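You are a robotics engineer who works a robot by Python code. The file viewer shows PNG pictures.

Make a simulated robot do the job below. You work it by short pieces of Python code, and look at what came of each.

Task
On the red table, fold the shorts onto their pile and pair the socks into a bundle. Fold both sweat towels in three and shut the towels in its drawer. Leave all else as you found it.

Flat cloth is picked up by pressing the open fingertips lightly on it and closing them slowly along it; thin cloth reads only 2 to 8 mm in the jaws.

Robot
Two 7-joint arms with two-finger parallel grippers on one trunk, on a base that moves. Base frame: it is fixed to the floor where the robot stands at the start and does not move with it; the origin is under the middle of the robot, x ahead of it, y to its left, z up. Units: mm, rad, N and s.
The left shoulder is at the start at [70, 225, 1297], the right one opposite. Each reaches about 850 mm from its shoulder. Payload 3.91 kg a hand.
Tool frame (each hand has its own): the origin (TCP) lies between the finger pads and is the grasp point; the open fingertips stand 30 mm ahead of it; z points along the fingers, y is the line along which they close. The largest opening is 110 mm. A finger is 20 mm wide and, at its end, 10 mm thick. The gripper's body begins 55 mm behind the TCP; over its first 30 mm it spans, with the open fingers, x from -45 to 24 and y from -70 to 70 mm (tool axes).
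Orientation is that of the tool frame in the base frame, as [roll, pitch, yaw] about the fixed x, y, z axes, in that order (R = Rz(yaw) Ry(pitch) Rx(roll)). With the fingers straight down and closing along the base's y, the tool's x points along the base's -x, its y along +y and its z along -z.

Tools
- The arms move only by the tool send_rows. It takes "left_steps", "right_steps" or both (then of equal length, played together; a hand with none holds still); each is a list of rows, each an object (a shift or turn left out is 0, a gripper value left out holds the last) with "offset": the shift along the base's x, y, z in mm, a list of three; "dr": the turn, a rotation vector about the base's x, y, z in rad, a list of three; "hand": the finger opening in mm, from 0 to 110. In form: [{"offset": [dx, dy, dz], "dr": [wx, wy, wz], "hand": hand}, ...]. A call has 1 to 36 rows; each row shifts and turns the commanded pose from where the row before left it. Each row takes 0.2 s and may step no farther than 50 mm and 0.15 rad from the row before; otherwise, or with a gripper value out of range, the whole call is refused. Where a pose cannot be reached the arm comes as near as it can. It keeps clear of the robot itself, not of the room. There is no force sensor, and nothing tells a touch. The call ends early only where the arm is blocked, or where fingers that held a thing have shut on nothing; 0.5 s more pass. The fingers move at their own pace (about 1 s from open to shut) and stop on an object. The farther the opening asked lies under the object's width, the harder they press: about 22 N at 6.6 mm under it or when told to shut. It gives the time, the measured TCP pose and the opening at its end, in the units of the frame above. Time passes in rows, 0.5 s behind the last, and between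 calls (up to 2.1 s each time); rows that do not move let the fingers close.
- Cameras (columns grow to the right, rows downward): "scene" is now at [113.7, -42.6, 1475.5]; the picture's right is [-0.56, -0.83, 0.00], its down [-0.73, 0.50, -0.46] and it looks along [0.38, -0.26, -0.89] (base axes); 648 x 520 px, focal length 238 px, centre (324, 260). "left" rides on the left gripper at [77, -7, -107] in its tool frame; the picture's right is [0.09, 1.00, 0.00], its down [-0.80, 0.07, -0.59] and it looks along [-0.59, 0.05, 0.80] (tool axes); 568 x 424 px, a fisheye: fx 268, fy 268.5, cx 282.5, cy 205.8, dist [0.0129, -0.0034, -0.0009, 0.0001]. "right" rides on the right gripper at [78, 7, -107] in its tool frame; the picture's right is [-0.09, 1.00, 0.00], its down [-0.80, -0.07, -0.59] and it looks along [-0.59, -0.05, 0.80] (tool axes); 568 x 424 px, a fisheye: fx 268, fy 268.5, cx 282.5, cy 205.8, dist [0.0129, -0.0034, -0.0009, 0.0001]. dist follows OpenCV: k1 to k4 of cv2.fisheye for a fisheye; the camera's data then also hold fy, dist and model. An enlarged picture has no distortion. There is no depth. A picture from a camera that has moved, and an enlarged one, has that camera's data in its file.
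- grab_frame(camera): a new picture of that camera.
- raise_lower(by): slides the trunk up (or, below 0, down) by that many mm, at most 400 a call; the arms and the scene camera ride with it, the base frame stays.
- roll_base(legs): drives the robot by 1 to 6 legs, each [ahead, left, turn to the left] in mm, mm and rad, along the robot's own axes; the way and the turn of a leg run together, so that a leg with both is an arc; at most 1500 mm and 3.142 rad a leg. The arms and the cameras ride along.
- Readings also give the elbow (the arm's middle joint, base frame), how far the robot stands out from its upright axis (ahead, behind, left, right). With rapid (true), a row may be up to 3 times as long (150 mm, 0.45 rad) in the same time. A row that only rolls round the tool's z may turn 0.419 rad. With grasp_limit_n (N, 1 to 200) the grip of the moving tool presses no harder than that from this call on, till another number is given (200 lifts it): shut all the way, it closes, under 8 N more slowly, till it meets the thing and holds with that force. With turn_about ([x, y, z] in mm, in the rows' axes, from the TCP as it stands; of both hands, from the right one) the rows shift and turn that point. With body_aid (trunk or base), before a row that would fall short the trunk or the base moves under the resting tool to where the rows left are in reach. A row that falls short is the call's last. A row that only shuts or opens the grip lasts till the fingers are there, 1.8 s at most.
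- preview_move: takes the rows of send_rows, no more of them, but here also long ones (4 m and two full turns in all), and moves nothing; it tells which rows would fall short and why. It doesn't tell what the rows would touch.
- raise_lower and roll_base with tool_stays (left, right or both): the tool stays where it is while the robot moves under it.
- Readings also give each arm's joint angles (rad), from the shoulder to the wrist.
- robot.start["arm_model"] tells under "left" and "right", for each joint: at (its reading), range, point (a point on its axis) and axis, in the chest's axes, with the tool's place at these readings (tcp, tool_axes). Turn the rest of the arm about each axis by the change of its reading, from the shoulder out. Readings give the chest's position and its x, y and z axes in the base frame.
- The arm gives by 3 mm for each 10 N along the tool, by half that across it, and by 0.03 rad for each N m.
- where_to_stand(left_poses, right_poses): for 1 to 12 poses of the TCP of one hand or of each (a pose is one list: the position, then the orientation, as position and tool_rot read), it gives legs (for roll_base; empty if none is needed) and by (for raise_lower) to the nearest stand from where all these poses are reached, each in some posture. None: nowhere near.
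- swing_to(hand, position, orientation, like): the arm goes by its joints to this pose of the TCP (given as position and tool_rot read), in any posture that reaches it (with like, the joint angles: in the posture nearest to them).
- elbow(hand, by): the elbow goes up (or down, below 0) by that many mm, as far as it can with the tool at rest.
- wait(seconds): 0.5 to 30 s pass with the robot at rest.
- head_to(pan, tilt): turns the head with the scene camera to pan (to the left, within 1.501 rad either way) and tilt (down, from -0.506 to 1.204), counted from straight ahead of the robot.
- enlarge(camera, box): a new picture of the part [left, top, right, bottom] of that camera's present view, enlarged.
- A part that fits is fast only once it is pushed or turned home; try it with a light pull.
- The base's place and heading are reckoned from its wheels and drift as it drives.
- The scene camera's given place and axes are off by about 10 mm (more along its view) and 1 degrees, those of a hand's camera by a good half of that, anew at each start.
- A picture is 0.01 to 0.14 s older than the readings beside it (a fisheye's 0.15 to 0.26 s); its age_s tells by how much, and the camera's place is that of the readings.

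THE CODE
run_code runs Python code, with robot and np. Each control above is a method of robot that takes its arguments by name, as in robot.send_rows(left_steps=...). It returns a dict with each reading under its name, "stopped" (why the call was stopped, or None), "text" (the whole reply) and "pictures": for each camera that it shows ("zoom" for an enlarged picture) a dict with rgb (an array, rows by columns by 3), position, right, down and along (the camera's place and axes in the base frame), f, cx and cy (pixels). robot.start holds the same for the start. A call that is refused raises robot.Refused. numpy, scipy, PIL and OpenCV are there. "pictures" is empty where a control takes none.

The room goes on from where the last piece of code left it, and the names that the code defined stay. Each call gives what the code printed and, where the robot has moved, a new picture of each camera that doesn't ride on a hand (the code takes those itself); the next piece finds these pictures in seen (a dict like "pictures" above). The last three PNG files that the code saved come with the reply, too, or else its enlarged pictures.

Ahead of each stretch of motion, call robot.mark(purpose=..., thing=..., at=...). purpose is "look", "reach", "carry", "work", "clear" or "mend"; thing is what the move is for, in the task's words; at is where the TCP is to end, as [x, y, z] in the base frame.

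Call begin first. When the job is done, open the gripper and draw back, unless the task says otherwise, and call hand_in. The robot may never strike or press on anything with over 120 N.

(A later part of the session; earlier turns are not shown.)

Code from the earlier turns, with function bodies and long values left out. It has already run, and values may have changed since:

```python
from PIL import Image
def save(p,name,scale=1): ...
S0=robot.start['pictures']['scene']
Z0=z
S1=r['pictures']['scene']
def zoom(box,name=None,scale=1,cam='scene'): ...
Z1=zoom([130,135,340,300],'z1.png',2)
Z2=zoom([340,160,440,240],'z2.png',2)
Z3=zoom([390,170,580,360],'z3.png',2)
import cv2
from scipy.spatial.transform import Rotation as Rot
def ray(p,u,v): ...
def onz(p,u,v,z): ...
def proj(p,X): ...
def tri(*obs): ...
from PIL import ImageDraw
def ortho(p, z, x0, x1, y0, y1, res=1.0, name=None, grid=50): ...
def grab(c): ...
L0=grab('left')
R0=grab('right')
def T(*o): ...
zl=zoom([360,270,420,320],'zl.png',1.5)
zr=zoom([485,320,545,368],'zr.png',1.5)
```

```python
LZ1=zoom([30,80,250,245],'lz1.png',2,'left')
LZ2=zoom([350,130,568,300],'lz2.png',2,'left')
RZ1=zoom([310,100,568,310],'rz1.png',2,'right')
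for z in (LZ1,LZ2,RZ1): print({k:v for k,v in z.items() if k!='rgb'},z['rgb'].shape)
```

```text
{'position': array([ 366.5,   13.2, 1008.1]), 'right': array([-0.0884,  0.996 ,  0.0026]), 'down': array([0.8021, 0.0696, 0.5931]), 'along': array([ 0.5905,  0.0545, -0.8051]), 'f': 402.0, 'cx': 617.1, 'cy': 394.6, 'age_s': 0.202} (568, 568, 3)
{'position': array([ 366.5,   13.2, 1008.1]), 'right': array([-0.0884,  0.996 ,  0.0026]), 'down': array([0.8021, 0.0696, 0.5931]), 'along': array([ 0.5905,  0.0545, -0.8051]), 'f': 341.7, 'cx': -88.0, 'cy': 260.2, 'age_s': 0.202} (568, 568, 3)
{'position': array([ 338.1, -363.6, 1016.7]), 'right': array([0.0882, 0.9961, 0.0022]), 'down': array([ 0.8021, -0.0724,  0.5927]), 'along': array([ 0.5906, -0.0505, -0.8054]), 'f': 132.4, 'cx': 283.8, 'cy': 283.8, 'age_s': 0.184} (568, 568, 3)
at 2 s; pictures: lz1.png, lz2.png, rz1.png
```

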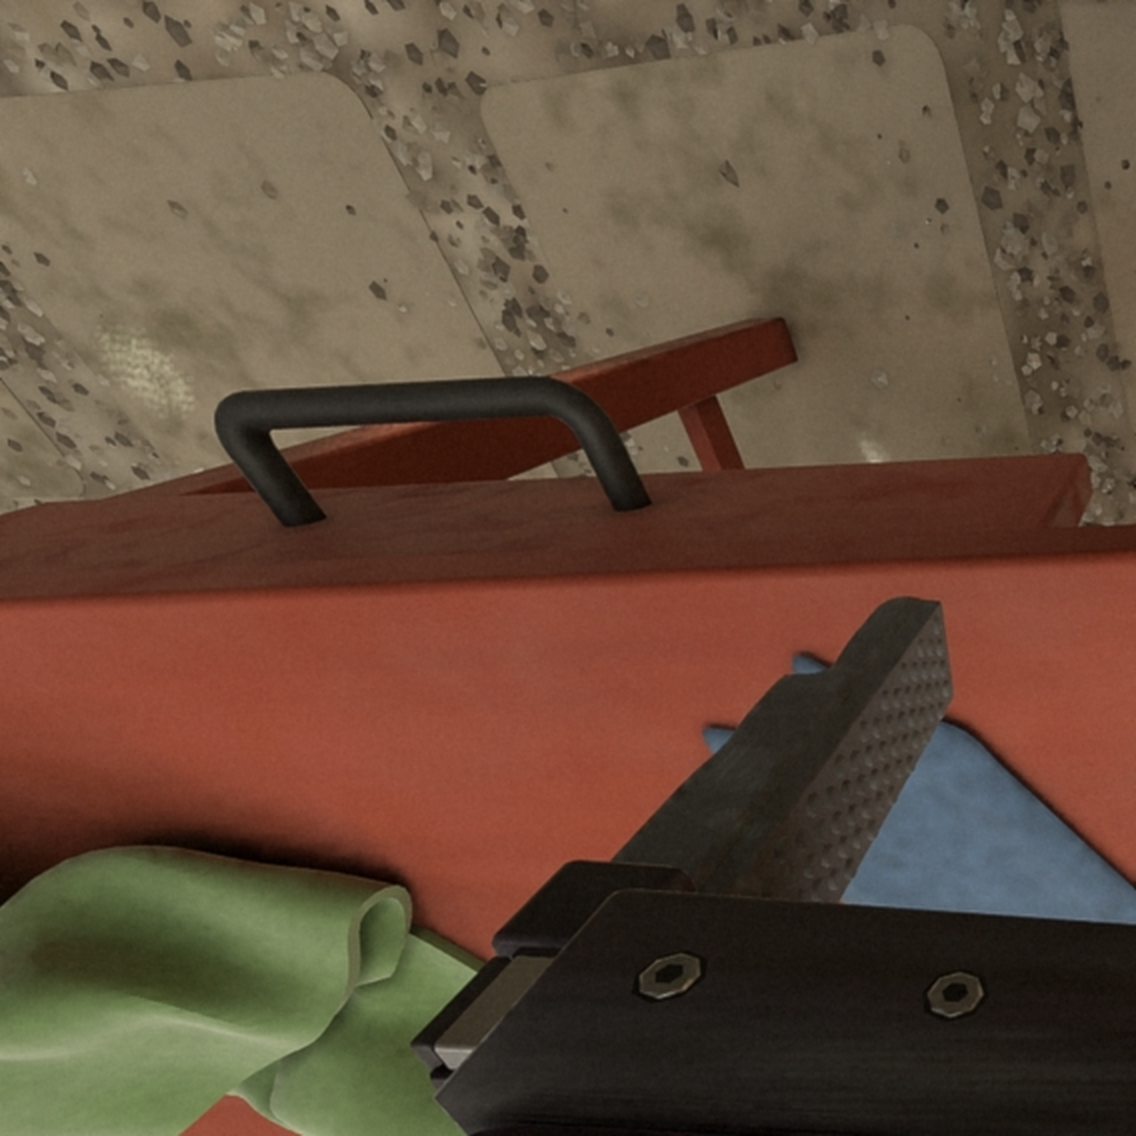

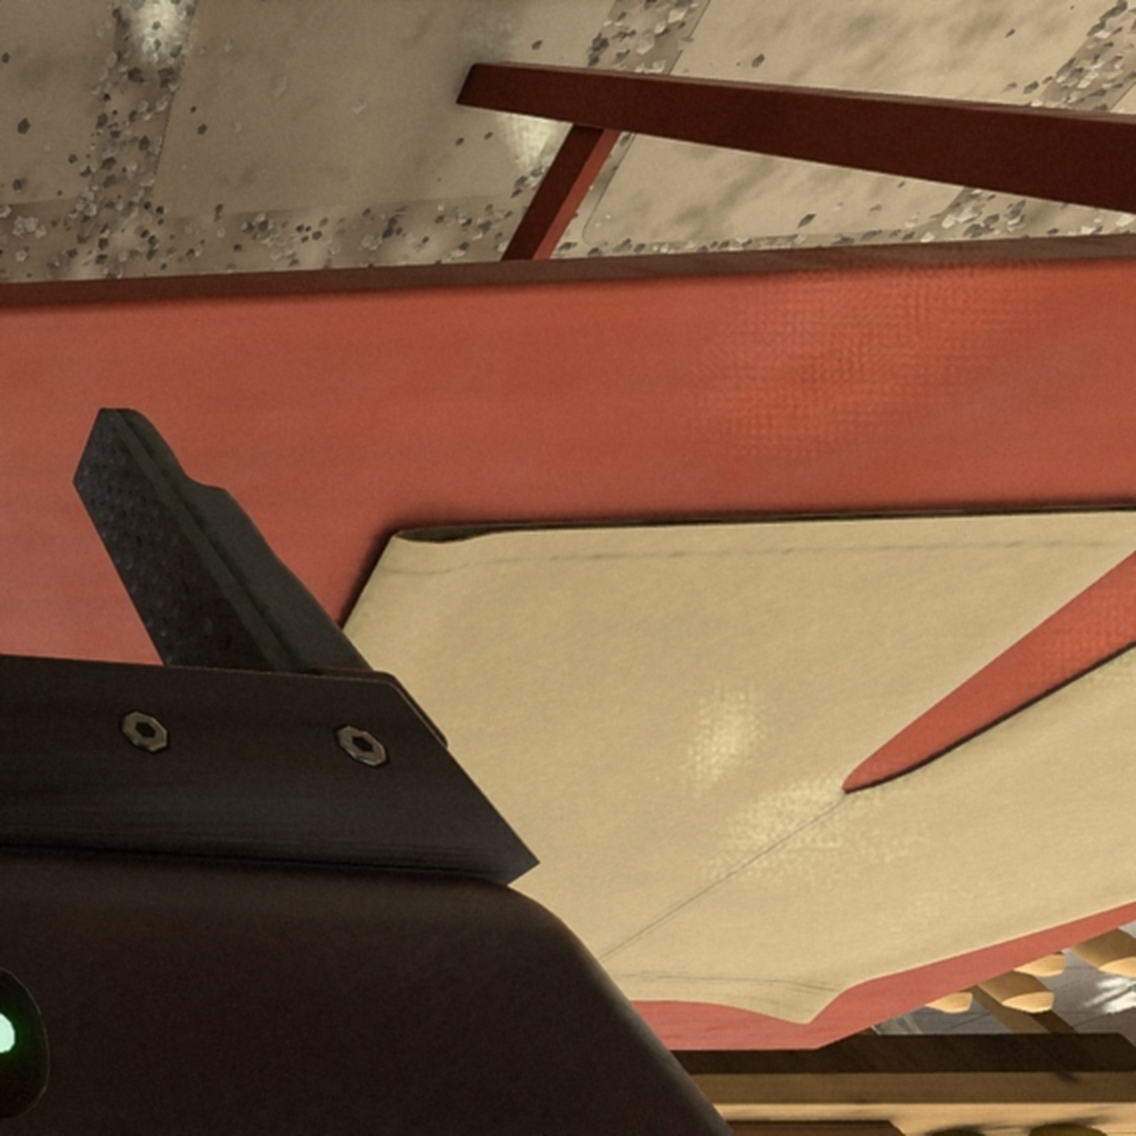

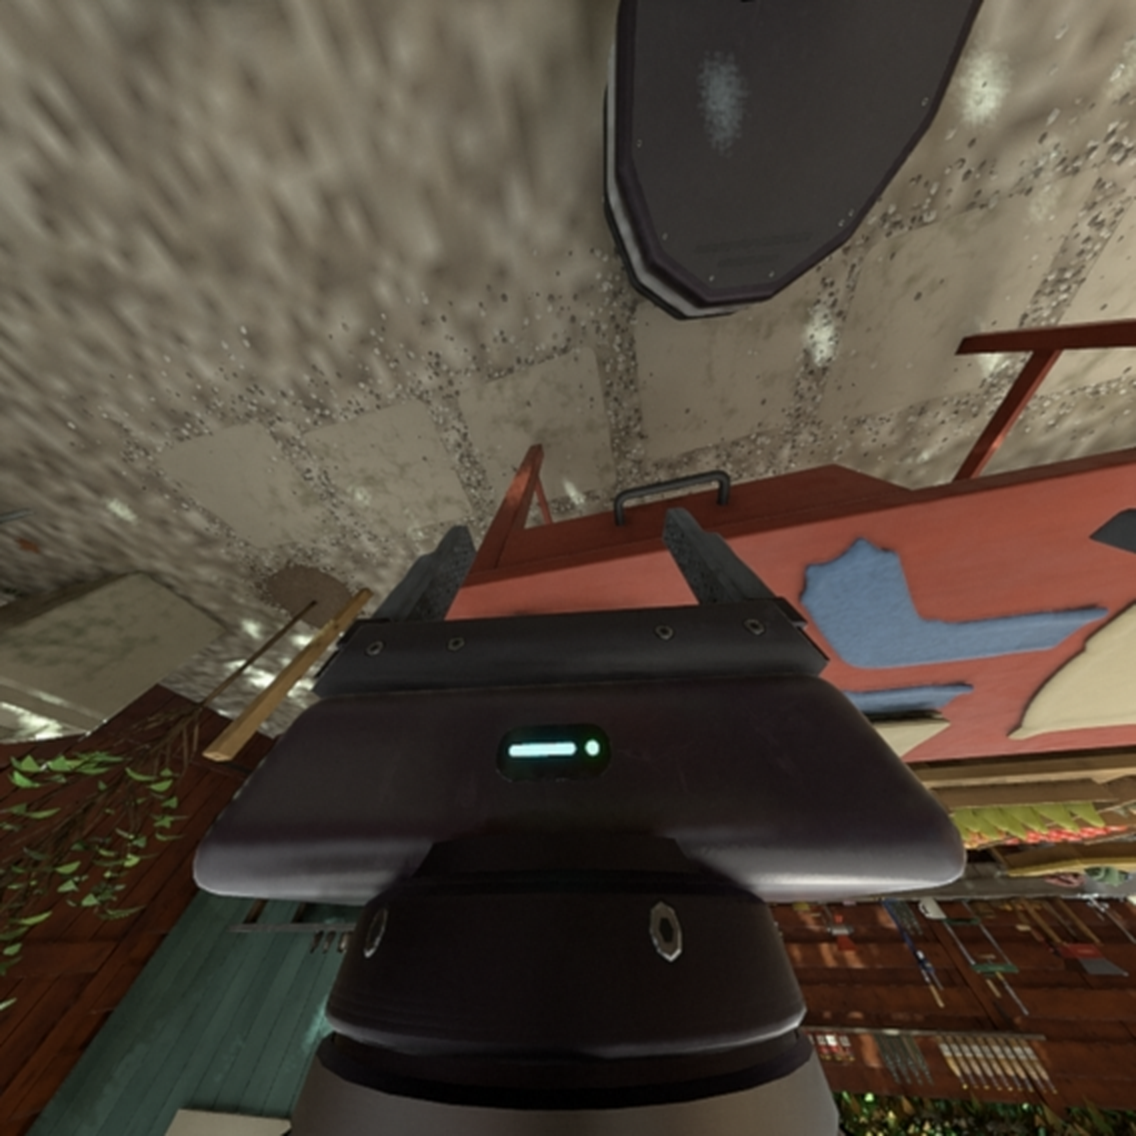

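```python
from scipy.optimize import least_squares
def Rm(rpy): return Rot.from_euler('xyz',rpy).as_matrix()
def corr(p,c):
    A=np.array([p['right'],p['down'],p['along']],float).T
    u,s,vt=np.linalg.svd(A);A=u@vt
    q=dict(p); q['position']=np.array(p['position'])+A@c[:3]
    B=A@Rot.from_rotvec(c[3:]).as_matrix()
    q['right'],q['down'],q['along']=B.T
    return q
Lp=np.array([443.1,20.6,901.6]);LR=Rm([3.14,-0.002,3.142]);Rp=np.array([415.3,-370.7,910.2]);RR=Rm([3.14,-0.002,3.14])
def o(p,cam,u,v,s=2,sig=1.0): return (p,cam,u/s,v/s,sig)
pts={
'tip1':(('t',3),[o(Z3,0,238,764),o(LZ1,1,795,657),o(R0,2,1016,366),o(Z0,0,388,379,1)]),
'tip2':(('t',3),[o(Z3,0,306,739),o(LZ1,1,705,729),o(R0,2,962,408),o(Z0,0,400,353,1)]),
'hem':(('t',8),[o(Z1,0,1126,858),o(LZ2,1,396,534),o(Z0,0,144,500,1)]),
'crotch':(('t',4),[o(Z1,0,735,541),o(LZ2,1,846,792)]),
'wl':(('t',8),[o(Z1,0,651,229),o(LZ2,1,808,1022)]),
'wr':(('t',8),[o(Z1,0,1131,298),o(RZ1,2,1010,737)]),
'tfl':(('t',0),[o(Z1,0,585,140),o(LZ2,1,818,1048)]),
'tfr':(('t',0),[o(Z3,0,803,113),o(Z0,0,362,36,1)]),
'hb1':(None,[o(Z3,0,349,882),o(LZ1,1,632,505),o(R0,2,846,294),o(Z0,0,453,380,1)]),
'hb2':(None,[o(Z3,0,563,926),o(LZ1,1,302,521),o(R0,2,668,322),o(Z0,0,511,335,1)]),
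'dll':(None,[o(Z3,0,80,850),o(LZ1,1,1085,455),o(R0,2,980,251),o(Z0,0,376,450,1)]),
'footr':(('z',0),[o(LZ1,1,781,318),o(R0,2,514,177),o(S1,0,879,762),o(Z0,0,544,432,1,2)]),
'footl':(('z',0),[o(LZ2,1,471,64),o(RZ1,2,962,338),o(S1,0,457,664)]),
}
known=[(Lp+LR@[10,-55,30],o(zl,0,479,604,1.5,3)),(Rp+RR@[10,55,30],o(zr,0,262,557,1.5,3)),
(Lp+LR@[10,-55,30],o(LZ1,1,940,601,2,2)),(Lp+LR@[-10,-55,30],o(LZ1,1,953,694,2,2)),
(Lp+LR@[10,55,30],o(LZ2,1,101,409,2,2)),(Lp+LR@[-10,55,30],o(LZ2,1,73,482,2,2)),
(Rp+RR@[10,55,30],o(R0,2,755,299,2,1.5)),(Rp+RR@[-10,55,30],o(R0,2,749,352,2,1.5)),
(Rp+RR@[10,-55,30],o(R0,2,371,331,2,1.5)),(Rp+RR@[-10,-55,30],o(R0,2,387,381,2,1.5))]
names=list(pts)
def res(x,verbose=False):
    C=x[:18].reshape(3,6);zt=x[18];P=x[19:].reshape(-1,3);out=[]
    for i,(sp,sr) in enumerate([(10,.017),(5,.01),(5,.01)]): out+=list(C[i,:3]/sp)+list(C[i,3:]/sr)
    for n,X in zip(names,P):
        c,ob=pts[n]
        if c: out.append((X[2]-(c[1]+(zt if c[0]=='t' else 0)))/2)
        for p,cam,u,v,sg in ob:
            e=(proj(corr(p,C[cam]),X)[0]-[u,v])/sg; out+=list(e)
            if verbose: print(n,cam,e.round(1),end='; ')
        if verbose: print(X.round(1))
    for X,(p,cam,u,v,sg) in known:
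        e=(proj(corr(p,C[cam]),X)[0]-[u,v])/sg; out+=list(e)
        if verbose: print('k',cam,e.round(1))
    return np.array(out)
x0=np.r_[np.zeros(18),800,np.ravel([tri(*[(p,u,v) for p,c,u,v,s in pts[n][1]])[0] if n!='tfr' else onz(Z3,401,56,800) for n in names])]
sol=least_squares(res,x0,loss='soft_l1',x_scale=np.r_[[5,5,5,.01,.01,.01]*3,np.ones(len(x0)-18)*5])
res(sol.x,True);CAL=sol.x[:18].reshape(3,6);print(CAL.round(4),sol.x[18])
cov=np.linalg.inv(sol.jac.T@sol.jac);print(np.sqrt(np.diag(cov))[:19].round(4))
```

```text
tip1 0 [-0.  -0.1]; tip1 1 [0.1 0.3]; tip1 2 [-0.  -0.1]; tip1 0 [1.  0.4]; [ 488.2 -102.7  800.5]
tip2 0 [-0.3  0.6]; tip2 1 [-0.  1.]; tip2 2 [ 0.2 -0.6]; tip2 0 [ 0.5 -0. ]; [ 517.  -136.7  799. ]
hem 0 [-0.4  0.4]; hem 1 [-0.1  0.8]; hem 0 [0.4 0.4]; [507.1 233.4 804.7]
crotch 0 [ 0.4 -0.1]; crotch 1 [0.2 0.1]; [651.1 572.7 799.3]
wl 0 [-0.2 -0.3]; wl 1 [-0.2 -1. ]; [914.  803.9 812.9]
wr 0 [-0.2  0.2]; wr 2 [-0.2  1.1]; [968.3 419.2 804.7]
tfl 0 [0.1 0. ]; tfl 1 [0.1 0.1]; [1022.9  946.2  796.3]
tfr 0 [-0.4  0.3]; tfr 0 [ 0.2 -0.7]; [1213.  -437.8  796.8]
hb1 0 [ 0.  -0.5]; hb1 1 [-0.1 -0.5]; hb1 2 [-0.3 -0.4]; hb1 0 [-1.2 -0.8]; [ 479.5 -192.3  718.2]
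hb2 0 [ 0.  -0.2]; hb2 1 [-0.  -0.7]; hb2 2 [-0.3  0.5]; hb2 0 [-1.  -0.3]; [ 496.  -312.4  717.8]
dll 0 [-0.3 -0.4]; dll 1 [-0.2  0.2]; dll 2 [ 0.  -0.4]; dll 0 [0.3 0.3]; [460.8 -40.5 674.1]
footr 1 [0.2 0.5]; footr 2 [-0.4 -0.2]; footr 0 [-0.6  1.1]; footr 0 [0.5 0.1]; [ 5.32e+02 -4.74e+02  3.00e-01]
footl 1 [0.1 0.1]; footl 2 [0.4 0.2]; footl 0 [1.  0.5]; [ 3.581e+02  7.954e+02 -2.000e-01]
k 0 [-1.3 -0.3]
k 0 [1.5 0.3]
k 1 [ 0.1 -0.6]
k 1 [0.4 0.9]
k 1 [-0.2 -1.5]
k 1 [-0.4 -0.2]
k 2 [-0.1 -0.4]
k 2 [-0.2  2.2]
k 2 [ 0.2 -1.1]
k 2 [0.6 1.3]
[[-8.4147e+00  2.0095e+00 -1.8431e+01 -4.1000e-03 -2.0900e-02 -2.9000e-03]
 [-1.4327e+00  5.2980e-01  6.9980e+00 -1.0200e-02 -7.0000e-03 -5.4000e-03]
 [-3.1680e-01  2.1454e+00  4.7311e+00  3.6000e-03  2.4000e-03 -9.0000e-04]] 796.7965979746517
[2.4449e+00 3.0114e+00 1.6888e+00 4.2000e-03 2.8000e-03 1.8000e-03
 6.8290e-01 8.7010e-01 9.6510e-01 4.5000e-03 3.0000e-03 1.8000e-03
 7.3840e-01 1.0016e+00 1.2764e+00 4.5000e-03 3.1000e-03 3.0000e-03
 1.7756e+00]
at 2 s; pictures: none, as the robot has not moved
```

```python
ZT=797.
CI={'scene':0,'left':1,'right':2}
def grab(c): return corr(robot.grab_frame(camera=c)['pictures'][c],CAL[CI[c]])
def zoom(box,name=None,scale=1,cam='scene'):
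    z=robot.enlarge(camera=cam,box=[int(b) for b in box])['pictures']['zoom']
    if name: save(z,name,scale)
    return corr(z,CAL[CI[cam]])
def P(p,u,v,z=None,s=2): return onz(p,u/s,v/s,ZT if z is None else z).round(1)
Z1c,Z2c,Z3c,S1c,Z0c,S0c=[corr(p,CAL[0]) for p in (Z1,Z2,Z3,S1,Z0,S0)]
print('table corners',P(Z1c,47,798),P(Z1c,585,140),P(Z3c,803,113),'right edge',P(Z3c,1045,830),'near edge',P(Z3c,0,757),P(Z3c,770,912),P(Z1c,1150,1014))
for n,(u,v) in dict(wl=(651,229),wr=(1131,298),hemL=(136,675),hemLi=(553,754),hemRi=(660,775),hemR=(1126,858),crotch=(735,541),seamtop=(854,322),notchL=(345,478),notchR=(1157,603)).items(): print(n,P(Z1c,u,v,ZT+6))
ortho(S1c,ZT,300,1250,-600,950,res=1.1,name='o.png')
for n,(u,v) in dict(nl=(161,645),nr=(1068,780),fl=(252,153),fr=(798,212),fr2=(1093,385)).items(): print(n,[P(Z2c,u,v,ZT+h) for h in (30,50,70)])
print(tri((Z2c,161/2,645/2),(Z0c,93,296)),tri((Z2c,252/2,153/2),(Z0c,27,199)),tri((Z2c,1068/2,780/2),(Z0c,264,207)),tri((Z2c,798/2,212/2),(Z0c,139,146)))
```

```text
table corners [331.3 849.5 797. ] [1022.   945.5  797. ] [1213.8 -438.3  797. ] right edge [ 603.7 -520.6  797. ] near edge [447.1  24.6 797. ] [ 503.2 -379.2  797. ] [426.8 186.7 797. ]
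wl [924.8 814.3 803. ]
wr [971.  420.2 803. ]
hemL [420.8 862.4 803. ]
hemLi [458.9 580.7 803. ]
hemRi [467.6 512.1 803. ]
hemR [508.7 233.7 803. ]
crotch [648.  570.2 803. ]
seamtop [875.7 604.9 803. ]
notchL [608.8 856.2 803. ]
notchR [691.8 287.9 803. ]
nl [array([827. , 188.7, 827. ]), array([805.9, 184. , 847. ]), array([784.8, 179.2, 867. ])]
nr [array([862.5, -82.4, 827. ]), array([840.3, -79.1, 847. ]), array([818.1, -75.8, 867. ])]
fl [array([1080.4,  231.7,  827. ]), array([1051.7,  225.7,  847. ]), array([1023.1,  219.7,  867. ])]
fr [array([1110.4,   42.6,  827. ]), array([1080.8,   42.2,  847. ]), array([1051.3,   41.8,  867. ])]
fr2 [array([1049.6,  -65.8,  827. ]), array([1021.9,  -63. ,  847. ]), array([994.1, -60.1, 867. ])]
(array([780.6, 177.5, 873.6]), [2.0, 2.0]) (array([1122.3,  239.3,  801.2]), [2.9, 2.9]) (array([882.3, -85.3, 806. ]), [2.3, 2.3]) (array([1166.5,   43.5,  788.3]), [0.6, 0.6])
at 2 s; pictures: o.png
```

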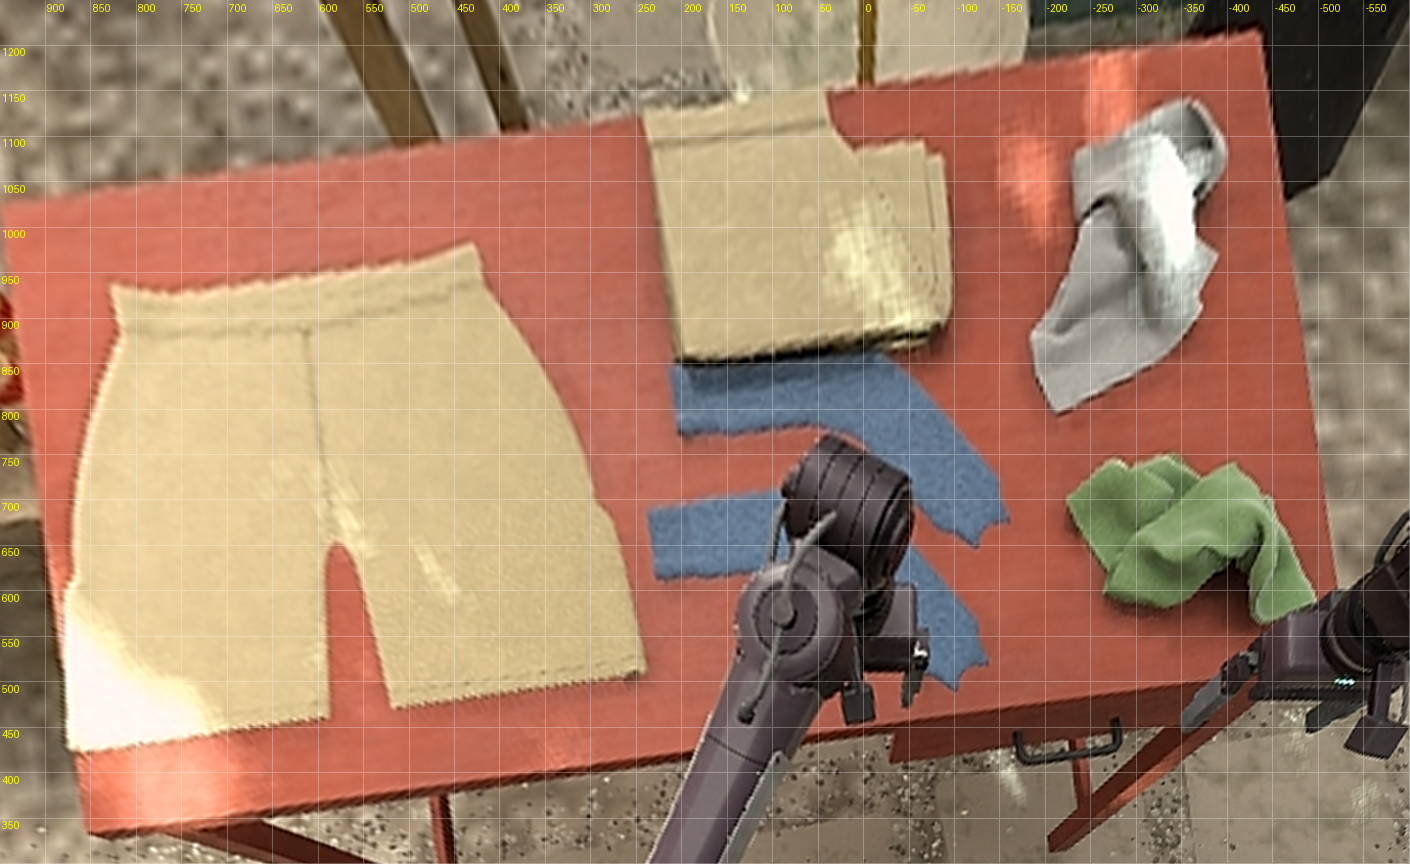

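```python
LW=zoom([0,0,568,424],'lw.png',2,'left')
RW=zoom([0,0,568,424],'rw.png',2,'right')
print(LW['f'],RW['f'])
TH=0.138;O=np.array([427,157.])
EA=np.array([np.cos(TH),np.sin(TH),0]);EB=np.array([-np.sin(TH),np.cos(TH),0]);EZ=np.array([0,0,1.])
def W(a,b,h=0): return np.r_[O,ZT]+a*EA+b*EB+h*EZ
def AB(X):
    d=np.array(X)-np.r_[O,ZT]; return np.array([d@EA,d@EB,d[2]]).round(1)
for c in ([331.3,849.5,797],[1022,945.5,797],[1213.8,-438.3,797],[603.7,-520.6,797],[503.2,-379.2,797],[479.5,-192.3,718],[496,-312.4,718],[460.8,-40.5,674],[532,-474,0],[358,795,0],[1.3,-4.5,0]): print(AB(c))
```

```text
132.4 132.4
[5.000e-01 6.991e+02 0.000e+00]
[697.8 699.2   0. ]
[ 697.4 -697.9    0. ]
[  81.8 -695.5    0. ]
[   1.7 -541.6    0. ]
[   4.  -353.2  -79. ]
[   3.8 -474.4  -79. ]
[   6.3 -200.3 -123. ]
[  17.2 -639.4 -797. ]
[  19.4  641.4 -797. ]
[-443.9 -101.4 -797. ]
at 2 s; pictures: lw.png, rw.png
```

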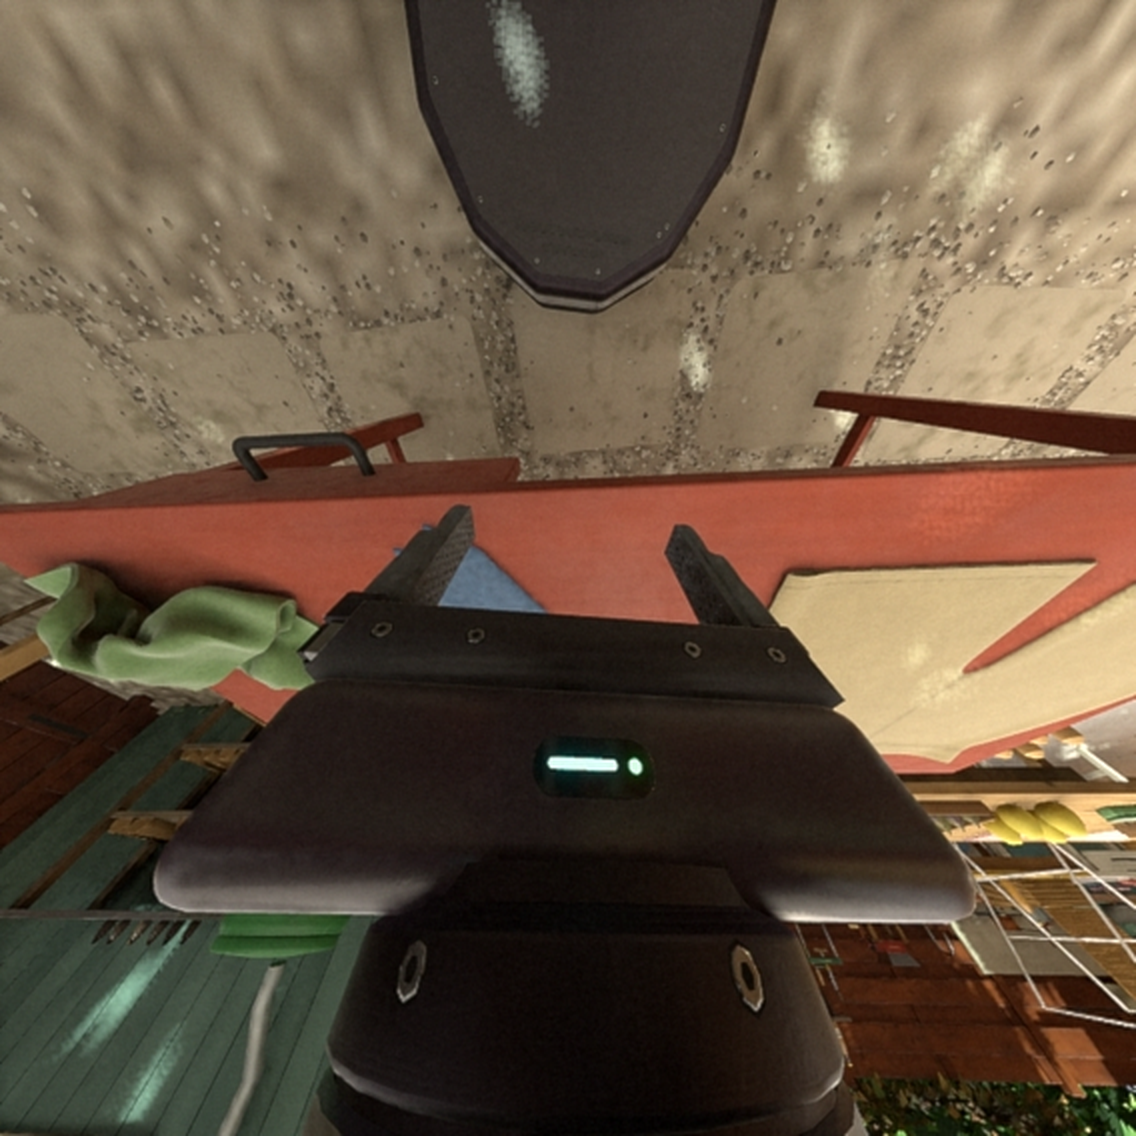

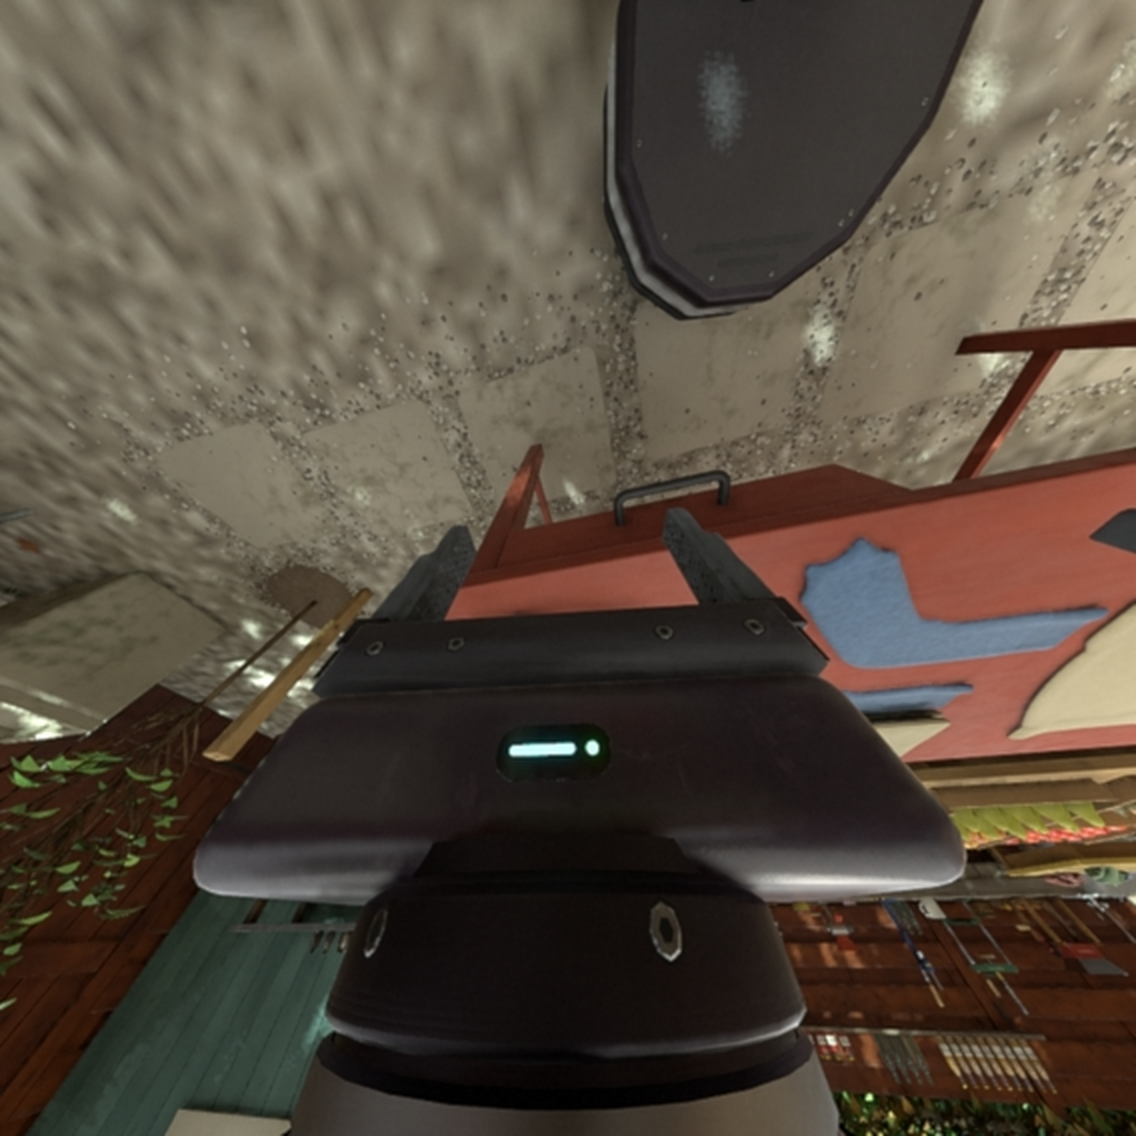

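```python
for l,r in [((538,273),(712,278)),((598,272),(770,277)),((479,214),(661,238)),((658,234),(840,224)),((723,128),(925,102)),((436,79),(640,144))]:
    print(T((LW,*l),(RW,*r)))
print(P(RW,745,0,230),P(LW,568,0,230))
AM=robot.start['arm_model']
def fk(side,q):
    m=AM[side];R=np.eye(3);t=np.zeros(3);pts=[];axs=[]
    for i in range(7):
        p=np.array(m['point'][i]);a=np.array(m['axis'][i]);a=a/np.linalg.norm(a)
        pts.append(R@p+t);axs.append(R@a)
        Ri=Rot.from_rotvec(a*(q[i]-m['at'][i])).as_matrix()
        t=t+R@(p-Ri@p);R=R@Ri
    return R@np.array(m['tcp'])+t,R@np.array(m['tool_axes']).T,np.array(pts),np.array(axs)
for s in ('left','right'):
    p,R,pts,ax=fk(s,AM[s]['at']);print(np.linalg.norm(np.diff(pts,axis=0),axis=1).round(1),np.linalg.norm(pts[3]-pts[1]),np.linalg.norm(pts[5]-pts[3]),np.linalg.norm(p-pts[5]))
    p,R,pts,ax=fk(s,np.zeros(7));print(p.round(),R.round(2),pts.round(),ax.round(2))
```

```text
(array([221.5, -62.6, 249.2]), [7.9, 7.9])
(array([220.3,  52.6, 250.7]), [1.9, 1.9])
(array([ 159.2, -169.5,  247.2]), [7.1, 7.1])
(array([164.2, 153.3, 255.4]), [0.7, 0.7])
(array([ 49. , 224.2, 253.2]), [0.2, 0.2])
(array([  48.6, -217. ,  255.1]), [1.0, 1.0])
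[-66.1 -71.3 230. ] [-38.2 -28.5 230. ]
[ 70.   90.  210.9 285.8  75.   55. ] 300.67598839947294 360.55851120171883 190.00328944520933
[  69.  226. -850.] [[-1. -0.  0.]
 [-0.  1. -0.]
 [-0. -0. -1.]] [[  66.  158.    0.]
 [  66.  227.   -0.]
 [  66.  227.  -90.]
 [  87.  227. -300.]
 [  68.  226. -585.]
 [  68.  226. -660.]
 [  68.  226. -715.]] [[ 0. -1.  0.]
 [ 1.  0.  0.]
 [-0.  0.  1.]
 [ 0. -1.  0.]
 [ 1.  0.  0.]
 [ 0. -1.  0.]
 [-0.  0.  1.]]
[ 70.   90.  210.9 285.7  75.   55. ] 300.6948785729481 317.98183910405953 190.00357891366153
[  68. -224. -849.] [[-1.  0.  0.]
 [ 0.  1. -0.]
 [-0. -0. -1.]] [[  66. -152.    1.]
 [  66. -222.    1.]
 [  66. -223.  -89.]
 [  87. -223. -299.]
 [  68. -224. -584.]
 [  68. -224. -659.]
 [  68. -224. -714.]] [[ 0. -1.  0.]
 [-1.  0. -0.]
 [ 0. -0. -1.]
 [-0. -1.  0.]
 [-1.  0. -0.]
 [-0. -1.  0.]
 [ 0. -0. -1.]]
at 2 s; pictures: none, as the robot has not moved
```

```python
from scipy.spatial.transform import Slerp
from scipy.interpolate import PchipInterpolator
ST=dict(robot.start)
def upd(r):
    for k,v in r.items():
        if k not in('pictures',): ST[k]=v
    return r
upd(r) if 'left_position' in r else None
def RT(yaw=0,fwd=0,side=0,deg=True):
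    """tool pose in table axes: yaw about z; fwd: fingers lean to tool-ahead (about closing axis); side: fingers lean to tool +y"""
    k=np.pi/180
    return Rot.from_euler('z',TH+yaw*k).as_matrix()@Rot.from_euler('x',side*k).as_matrix()@Rot.from_euler('y',-fwd*k).as_matrix()@np.diag([-1.,1,-1])
def cur(s): return np.array(ST[s+'_position'],float),Rm(ST[s+'_tool_rot'])
def rpy(R): return Rot.from_matrix(R).as_euler('xyz')
def base_ab():
    x,y,h=ST['robot x, y, heading']; return AB([x,y,0])[:2],np.degrees(h-TH).round(1)
def leg_to(a,b,phi):
    x,y,h=ST['robot x, y, heading'];d=W(a,b)[:2]-[x,y];dh=np.radians(phi)+TH-h
    c,s=np.cos(h),np.sin(h);loc=np.array([c*d[0]+s*d[1],-s*d[0]+c*d[1]])
    return loc,dh
def ik(side,pos,R,stand,zc=1297.3,q0=None):
    a,b,phi=stand;Rb=Rot.from_euler('z',TH+np.radians(phi)).as_matrix();ob=W(a,b)+Rb@[3,2,0];ob[2]=zc
    p=Rb.T@(pos-ob);Rl=Rb.T@R;rg=np.array(AM[side]['range'])
    q0=np.array(ST[side+'_joint angles'] if q0 is None else q0)
    def f(q):
        pp,RR_,pts,_=fk(side,q);return np.r_[pp-p,200*Rot.from_matrix(RR_@Rl.T).as_rotvec(),0.5*(q-q0)]
    s=least_squares(f,np.clip(q0,rg[:,0]+.02,rg[:,1]-.02),bounds=(rg[:,0]+.01,rg[:,1]-.01))
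    pts=fk(side,s.x)[2]
    return s.x.round(2),round(np.linalg.norm(s.fun[:6]),1),'wrist(robot)',pts[5].round(),'elbow',pts[3].round()
for u,v in [(651,229),(640,248),(625,268),(560,303),(480,358),(400,428),(345,478),(310,495),(230,580),(180,632),(136,675),(1131,298),(1121,335),(1145,400),(1163,490),(1157,603),(1169,630),(1145,760),(1126,858)]: print(AB(P(Z1c,u,v,ZT+5)),end=' ')
print()
print(ik('left',W(130,660,33),RT(0),(-200,420,35)))
print(ik('right',W(545,542,33),RT(0,22),(-200,420,35)))
for st in [(-200,-50,35),(-210,0,35),(-220,-20,40)]:
    print(st,ik('left',W(130,100,45),RT(0,0,35),st))
    print(st,ik('right',W(545,215,45),RT(0,22,35),st))
```

```text
[584.8 583.5   5. ] [559.9 581.3   5. ] [533.8 581.7   5. ] [483.7 611.6   5. ] [412.3 639.9   5. ] [331.1 658.    5. ] [277.1 668.6   5. ] [257.1 683.2   5. ] [175.3 690.4   5. ] [128.6 695.2   5. ] [ 91.5 700.7   5. ] [576.3 186.2   5. ] [532.7 182.7   5. ] [466.6 147.8   5. ] [381.  113.9   5. ] [281.1  93.5   5. ] [260.8  80.8   5. ] [160.1  71.1   5. ] [92. 65.  5.] 
(array([ 0.06, -0.07, -0.51,  1.59, -0.24, -1.68,  0.15]), np.float64(0.0), 'wrist(robot)', array([ 405.,    5., -277.]), 'elbow', array([ 102.,  197., -297.]))
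(array([ 1.19,  0.33, -1.64,  0.44, -0.88, -0.24,  2.28]), np.float64(0.0), 'wrist(robot)', array([ 619., -289., -291.]), 'elbow', array([ 335., -302., -107.]))
(-200, -50, 35) (array([ 0.45, -0.06, -1.35,  1.37, -0.14, -1.93,  0.78]), np.float64(0.0), 'wrist(robot)', array([ 291., -158., -300.]), 'elbow', array([ 201.,  189., -266.]))
(-200, -50, 35) (array([ 1.14,  0.15, -1.88,  0.22, -0.33,  0.28,  2.7 ]), np.float64(0.0), 'wrist(robot)', array([ 643., -254., -311.]), 'elbow', array([ 336., -249., -128.]))
(-210, 0, 35) (array([ 0.46, -0.21, -1.41,  1.22, -0.1 , -1.93,  0.8 ]), np.float64(0.0), 'wrist(robot)', array([ 270., -204., -300.]), 'elbow', array([ 197.,  146., -258.]))
(-210, 0, 35) (array([ 1.08,  0.4 , -1.47,  0.5 , -0.45,  0.09,  2.35]), np.float64(0.0), 'wrist(robot)', array([ 622., -301., -311.]), 'elbow', array([ 318., -320., -130.]))
(-220, -20, 40) (array([ 0.49, -0.26, -1.43,  1.15, -0.11, -1.87,  0.74]), np.float64(0.0), 'wrist(robot)', array([ 272., -219., -300.]), 'elbow', array([ 203.,  131., -250.]))
(-220, -20, 40) (array([ 1.07,  0.47, -1.45,  0.5 , -0.45,  0.09,  2.37]), np.float64(0.0), 'wrist(robot)', array([ 615., -345., -311.]), 'elbow', array([ 310., -340., -129.]))
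at 2 s; pictures: none, as the robot has not moved
```

```python
def drive(a,b,phi,**kw):
    loc,dh=leg_to(a,b,phi)
    if abs(dh)>1e-4:
        V=np.array([[np.sin(dh),-(1-np.cos(dh))],[1-np.cos(dh),np.sin(dh)]])/dh; loc=np.linalg.solve(V,loc)
    r=upd(robot.roll_base(legs=[[float(loc[0]),float(loc[1]),float(dh)]],**kw))
    print('drive',r['stopped'],base_ab()); return r
def show():
    for s in('left','right'):
        p,R=cur(s); Rl=Rot.from_euler('z',-TH).as_matrix()@R
        print(s,AB(p),'z',Rl[:,2].round(2),'y',Rl[:,1].round(2),'grip',ST[s+'_grip_width'],'q',np.round(ST[s+'_joint angles'],2),'elb',AB(ST[s+'_elbow']))
    print('base',base_ab(),'chest z',ST['chest position'][2],'t',ST['clock'])
robot.mark(purpose='reach',thing='shorts',at=W(130,660,100).tolist())
drive(-180,390,35)
upd(robot.head_to(pan=-0.55,tilt=1.05))
show()
S=grab('scene');ortho(S,ZT,300,1250,-300,1100,res=1.1,name='o.png')
```

```text
drive None (array([-177.8,  400.6]), np.float64(36.2))
left [164.  678.8 104.2] z [-0.  0. -1.] y [-0.59  0.81  0.  ] grip 109.8 q [ 0.16 -0.08 -0.5   1.7   0.01 -1.87  0.49] elb [-186.6  633.7  208. ]
right [372.3 346.3 113.1] z [-0.  0. -1.] y [-0.59  0.81  0.  ] grip 109.8 q [ 1.35  1.25 -1.71  1.78 -1.24 -0.14  2.09] elb [260.1  99.2 473. ]
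base (array([-177.8,  400.7]), np.float64(36.2)) chest z 1297.3 t 7.0
at 7 s; pictures: scene, o.png
```

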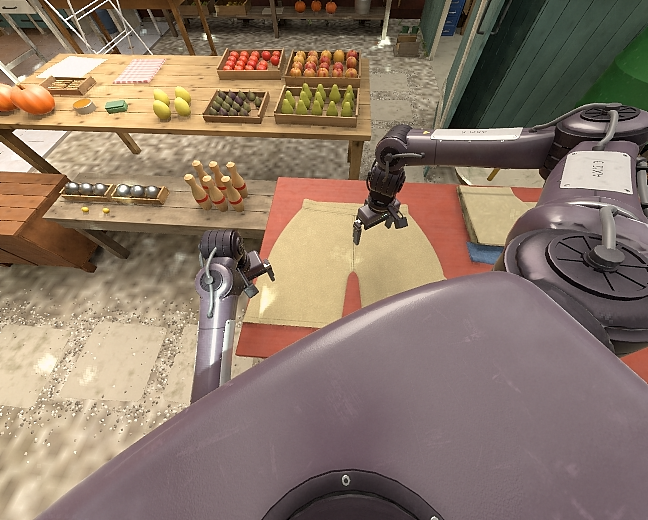

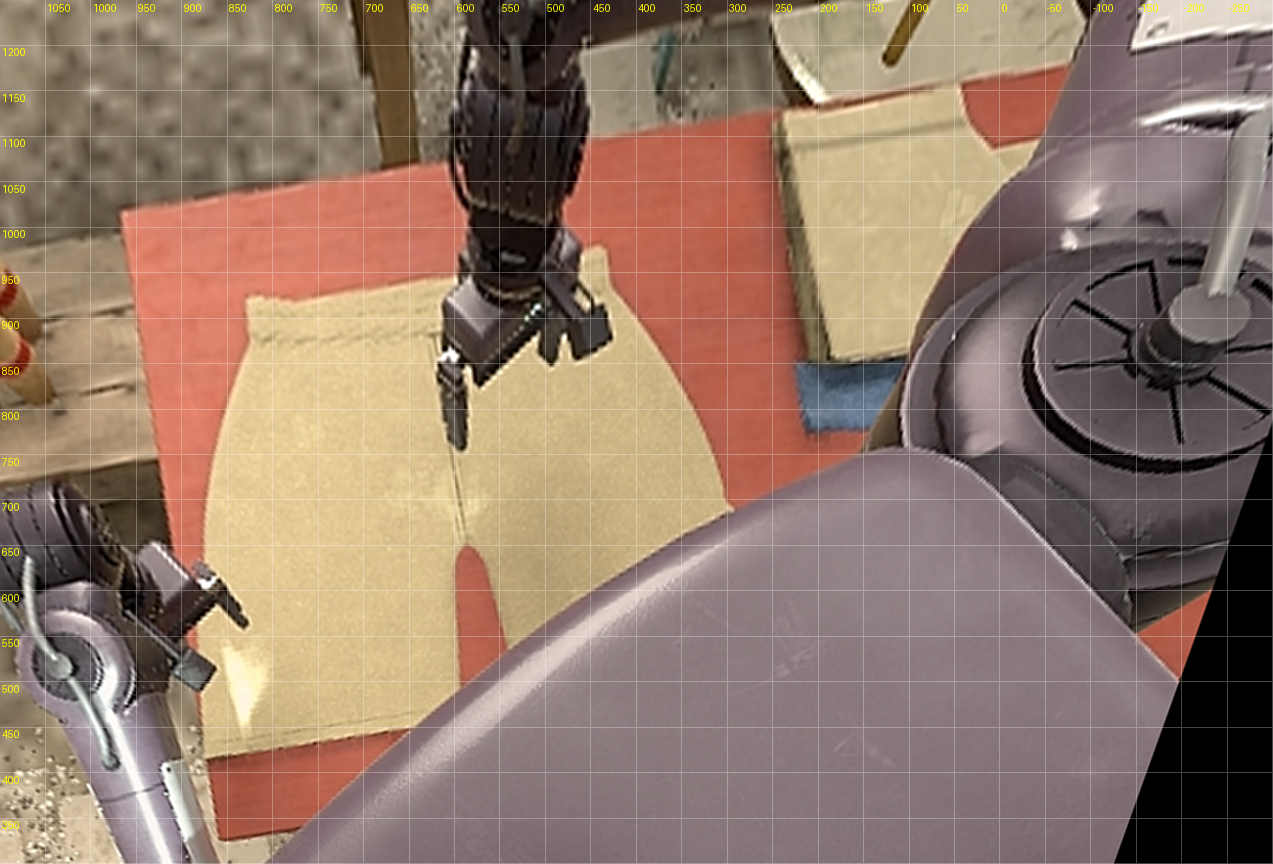

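```python
from scipy.ndimage import map_coordinates,gaussian_filter1d
def setframe(o,th):
    global O,TH,EA,EB
    O=np.array(o,float);TH=th;EA=np.array([np.cos(TH),np.sin(TH),0]);EB=np.array([-np.sin(TH),np.cos(TH),0])
def Wn(A): A=np.array(A,float); return np.r_[O,ZT]+A[...,0:1]*EA+A[...,1:2]*EB+A[...,2:3]*EZ
def top(ps,a0,a1,b0,b1,h=0,res=1.0,name='o.png',grid=50,marks=()):
    A,B=np.meshgrid(np.arange(a1,a0,-res),np.arange(b1,b0,-res),indexing='ij')
    X=Wn(np.stack([A,B,np.full(A.shape,h)],-1)).reshape(-1,3)
    im=np.zeros(A.shape+(3,),np.uint8)
    for p in (ps if isinstance(ps,list) else [ps]):
        uv=(proj(p,X)-0.5).astype(np.float32).reshape(A.shape+(2,))
        H_,W_=p['rgb'].shape[:2];ok=(uv[...,0]>=0)&(uv[...,0]<=W_-1)&(uv[...,1]>=0)&(uv[...,1]<=H_-1)
        t=cv2.remap(p['rgb'],np.clip(uv[...,0],-5,W_+5),np.clip(uv[...,1],-5,H_+5),cv2.INTER_CUBIC);im[ok]=t[ok]
    I=Image.fromarray(im).convert('RGBA');ov=Image.new('RGBA',I.size,(0,0,0,0));D=ImageDraw.Draw(ov)
    if grid:
        for a in np.arange(np.ceil(a0/grid)*grid,a1,grid):
            v=(a1-a)/res;D.line([(0,v),(I.width,v)],fill=(255,255,255,60));D.text((2,v+1),str(int(a)),fill=(255,255,0,255),font_size=14)
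        for b in np.arange(np.ceil(b0/grid)*grid,b1,grid):
            u=(b1-b)/res;D.line([(u,0),(u,I.height)],fill=(255,255,255,60));D.text((u+2,2),str(int(b)),fill=(255,255,0,255),font_size=14)
    for m in marks:
        u,v=(b1-m[1])/res,(a1-m[0])/res;D.ellipse([u-4,v-4,u+4,v+4],outline=(0,255,255,255),width=2)
    if name: Image.alpha_composite(I,ov).convert('RGB').save(name)
    return im
def zoomab(a0,a1,b0,b1,h=0,name=None,scale=2,cam='scene',S=None):
    S=S or grab(cam);uv=proj(S,[W(a,b,hh) for a in(a0,a1) for b in(b0,b1) for hh in (0,h)])
    H_,W_=S['rgb'].shape[:2]
    box=[max(0,uv[:,0].min()),max(0,uv[:,1].min()),min(W_,uv[:,0].max()),min(H_,uv[:,1].max())]
    return zoom(box,name,scale,cam)
def isred(c):
    c=np.array(c,float);return (c[...,0]>1.45*c[...,1])&(c[...,0]>1.6*c[...,2])&(c[...,0]>110)&(c[...,1]<1.45*c[...,2])
def fit_table(ps,apply=True):
    obs=[]
    for p in ps:
        im=p['rgb'].astype(float);H_,W_=im.shape[:2]
        for e,(n,c) in enumerate([((-1,0),0),((1,0),698),((0,1),699),((0,-1),698)]):
            for t in (np.arange(-680,681,20) if e<2 else np.arange(20,681,15)):
                ab=np.array([n[0]*c,t]) if e<2 else np.array([t,n[1]*c]);s=np.arange(-30,30,.5)
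                Q=ab+s[:,None]*np.array(n);uv=proj(p,Wn(np.c_[Q,np.zeros(len(s))]))-.5
                if uv.min()<1 or uv[:,0].max()>W_-2 or uv[:,1].max()>H_-2: continue
                col=np.stack([map_coordinates(im[...,k],[uv[:,1],uv[:,0]],order=1) for k in range(3)],-1)
                if not isred(col[:8]).all(): continue
                f=col[:,0]-col[:,1];f0=np.median(f[:8]);k=np.argmax(f<0.68*f0)
                if k<10 or k>len(s)-8: continue
                obs.append((e,n,c,Q[k]))
    def rs(x):
        c_,s_=np.cos(x[2]),np.sin(x[2]);M=np.array([[c_,s_],[-s_,c_]])
        return np.r_[[(M@(q-x[:2]))@np.array(n)-c for e,n,c,q in obs],x[0]/30,x[1]/30,x[2]*20]
    x=least_squares(rs,[0,0,0],loss='cauchy',f_scale=1.5,x_scale=[1,1,.002]).x;rr=rs(x)[:-3];E=np.array([o[0] for o in obs])
    print('table shift',x.round(4),[(int((E==e).sum()),int((abs(rr[E==e])<3).sum()),round(float(np.median(rr[E==e])),1)) for e in range(4) if (E==e).any()])
    if apply: setframe(W(x[0],x[1])[:2],TH+x[2])
    return x
fit_table([Z1c,Z3c,S1c],False)
Za=zoomab(-40,740,330,740,name='z1.png');Zb=zoomab(350,740,-350,350)
fit_table([Za,Zb])
top([S,Zb,Za],-30,720,-100,750,h=3,res=.8)
```

```text
table shift [-1.2988e+00  2.4432e+00 -1.6000e-03] [(97, 85, 0.1), (113, 112, 0.2), (51, 42, 0.1), (80, 80, 0.0)]
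table shift [6.1618 9.8871 0.0159] [(6, 4, 0.0), (37, 37, 0.0), (25, 25, 0.0)]
at 7 s; pictures: z1.png, o.png
```

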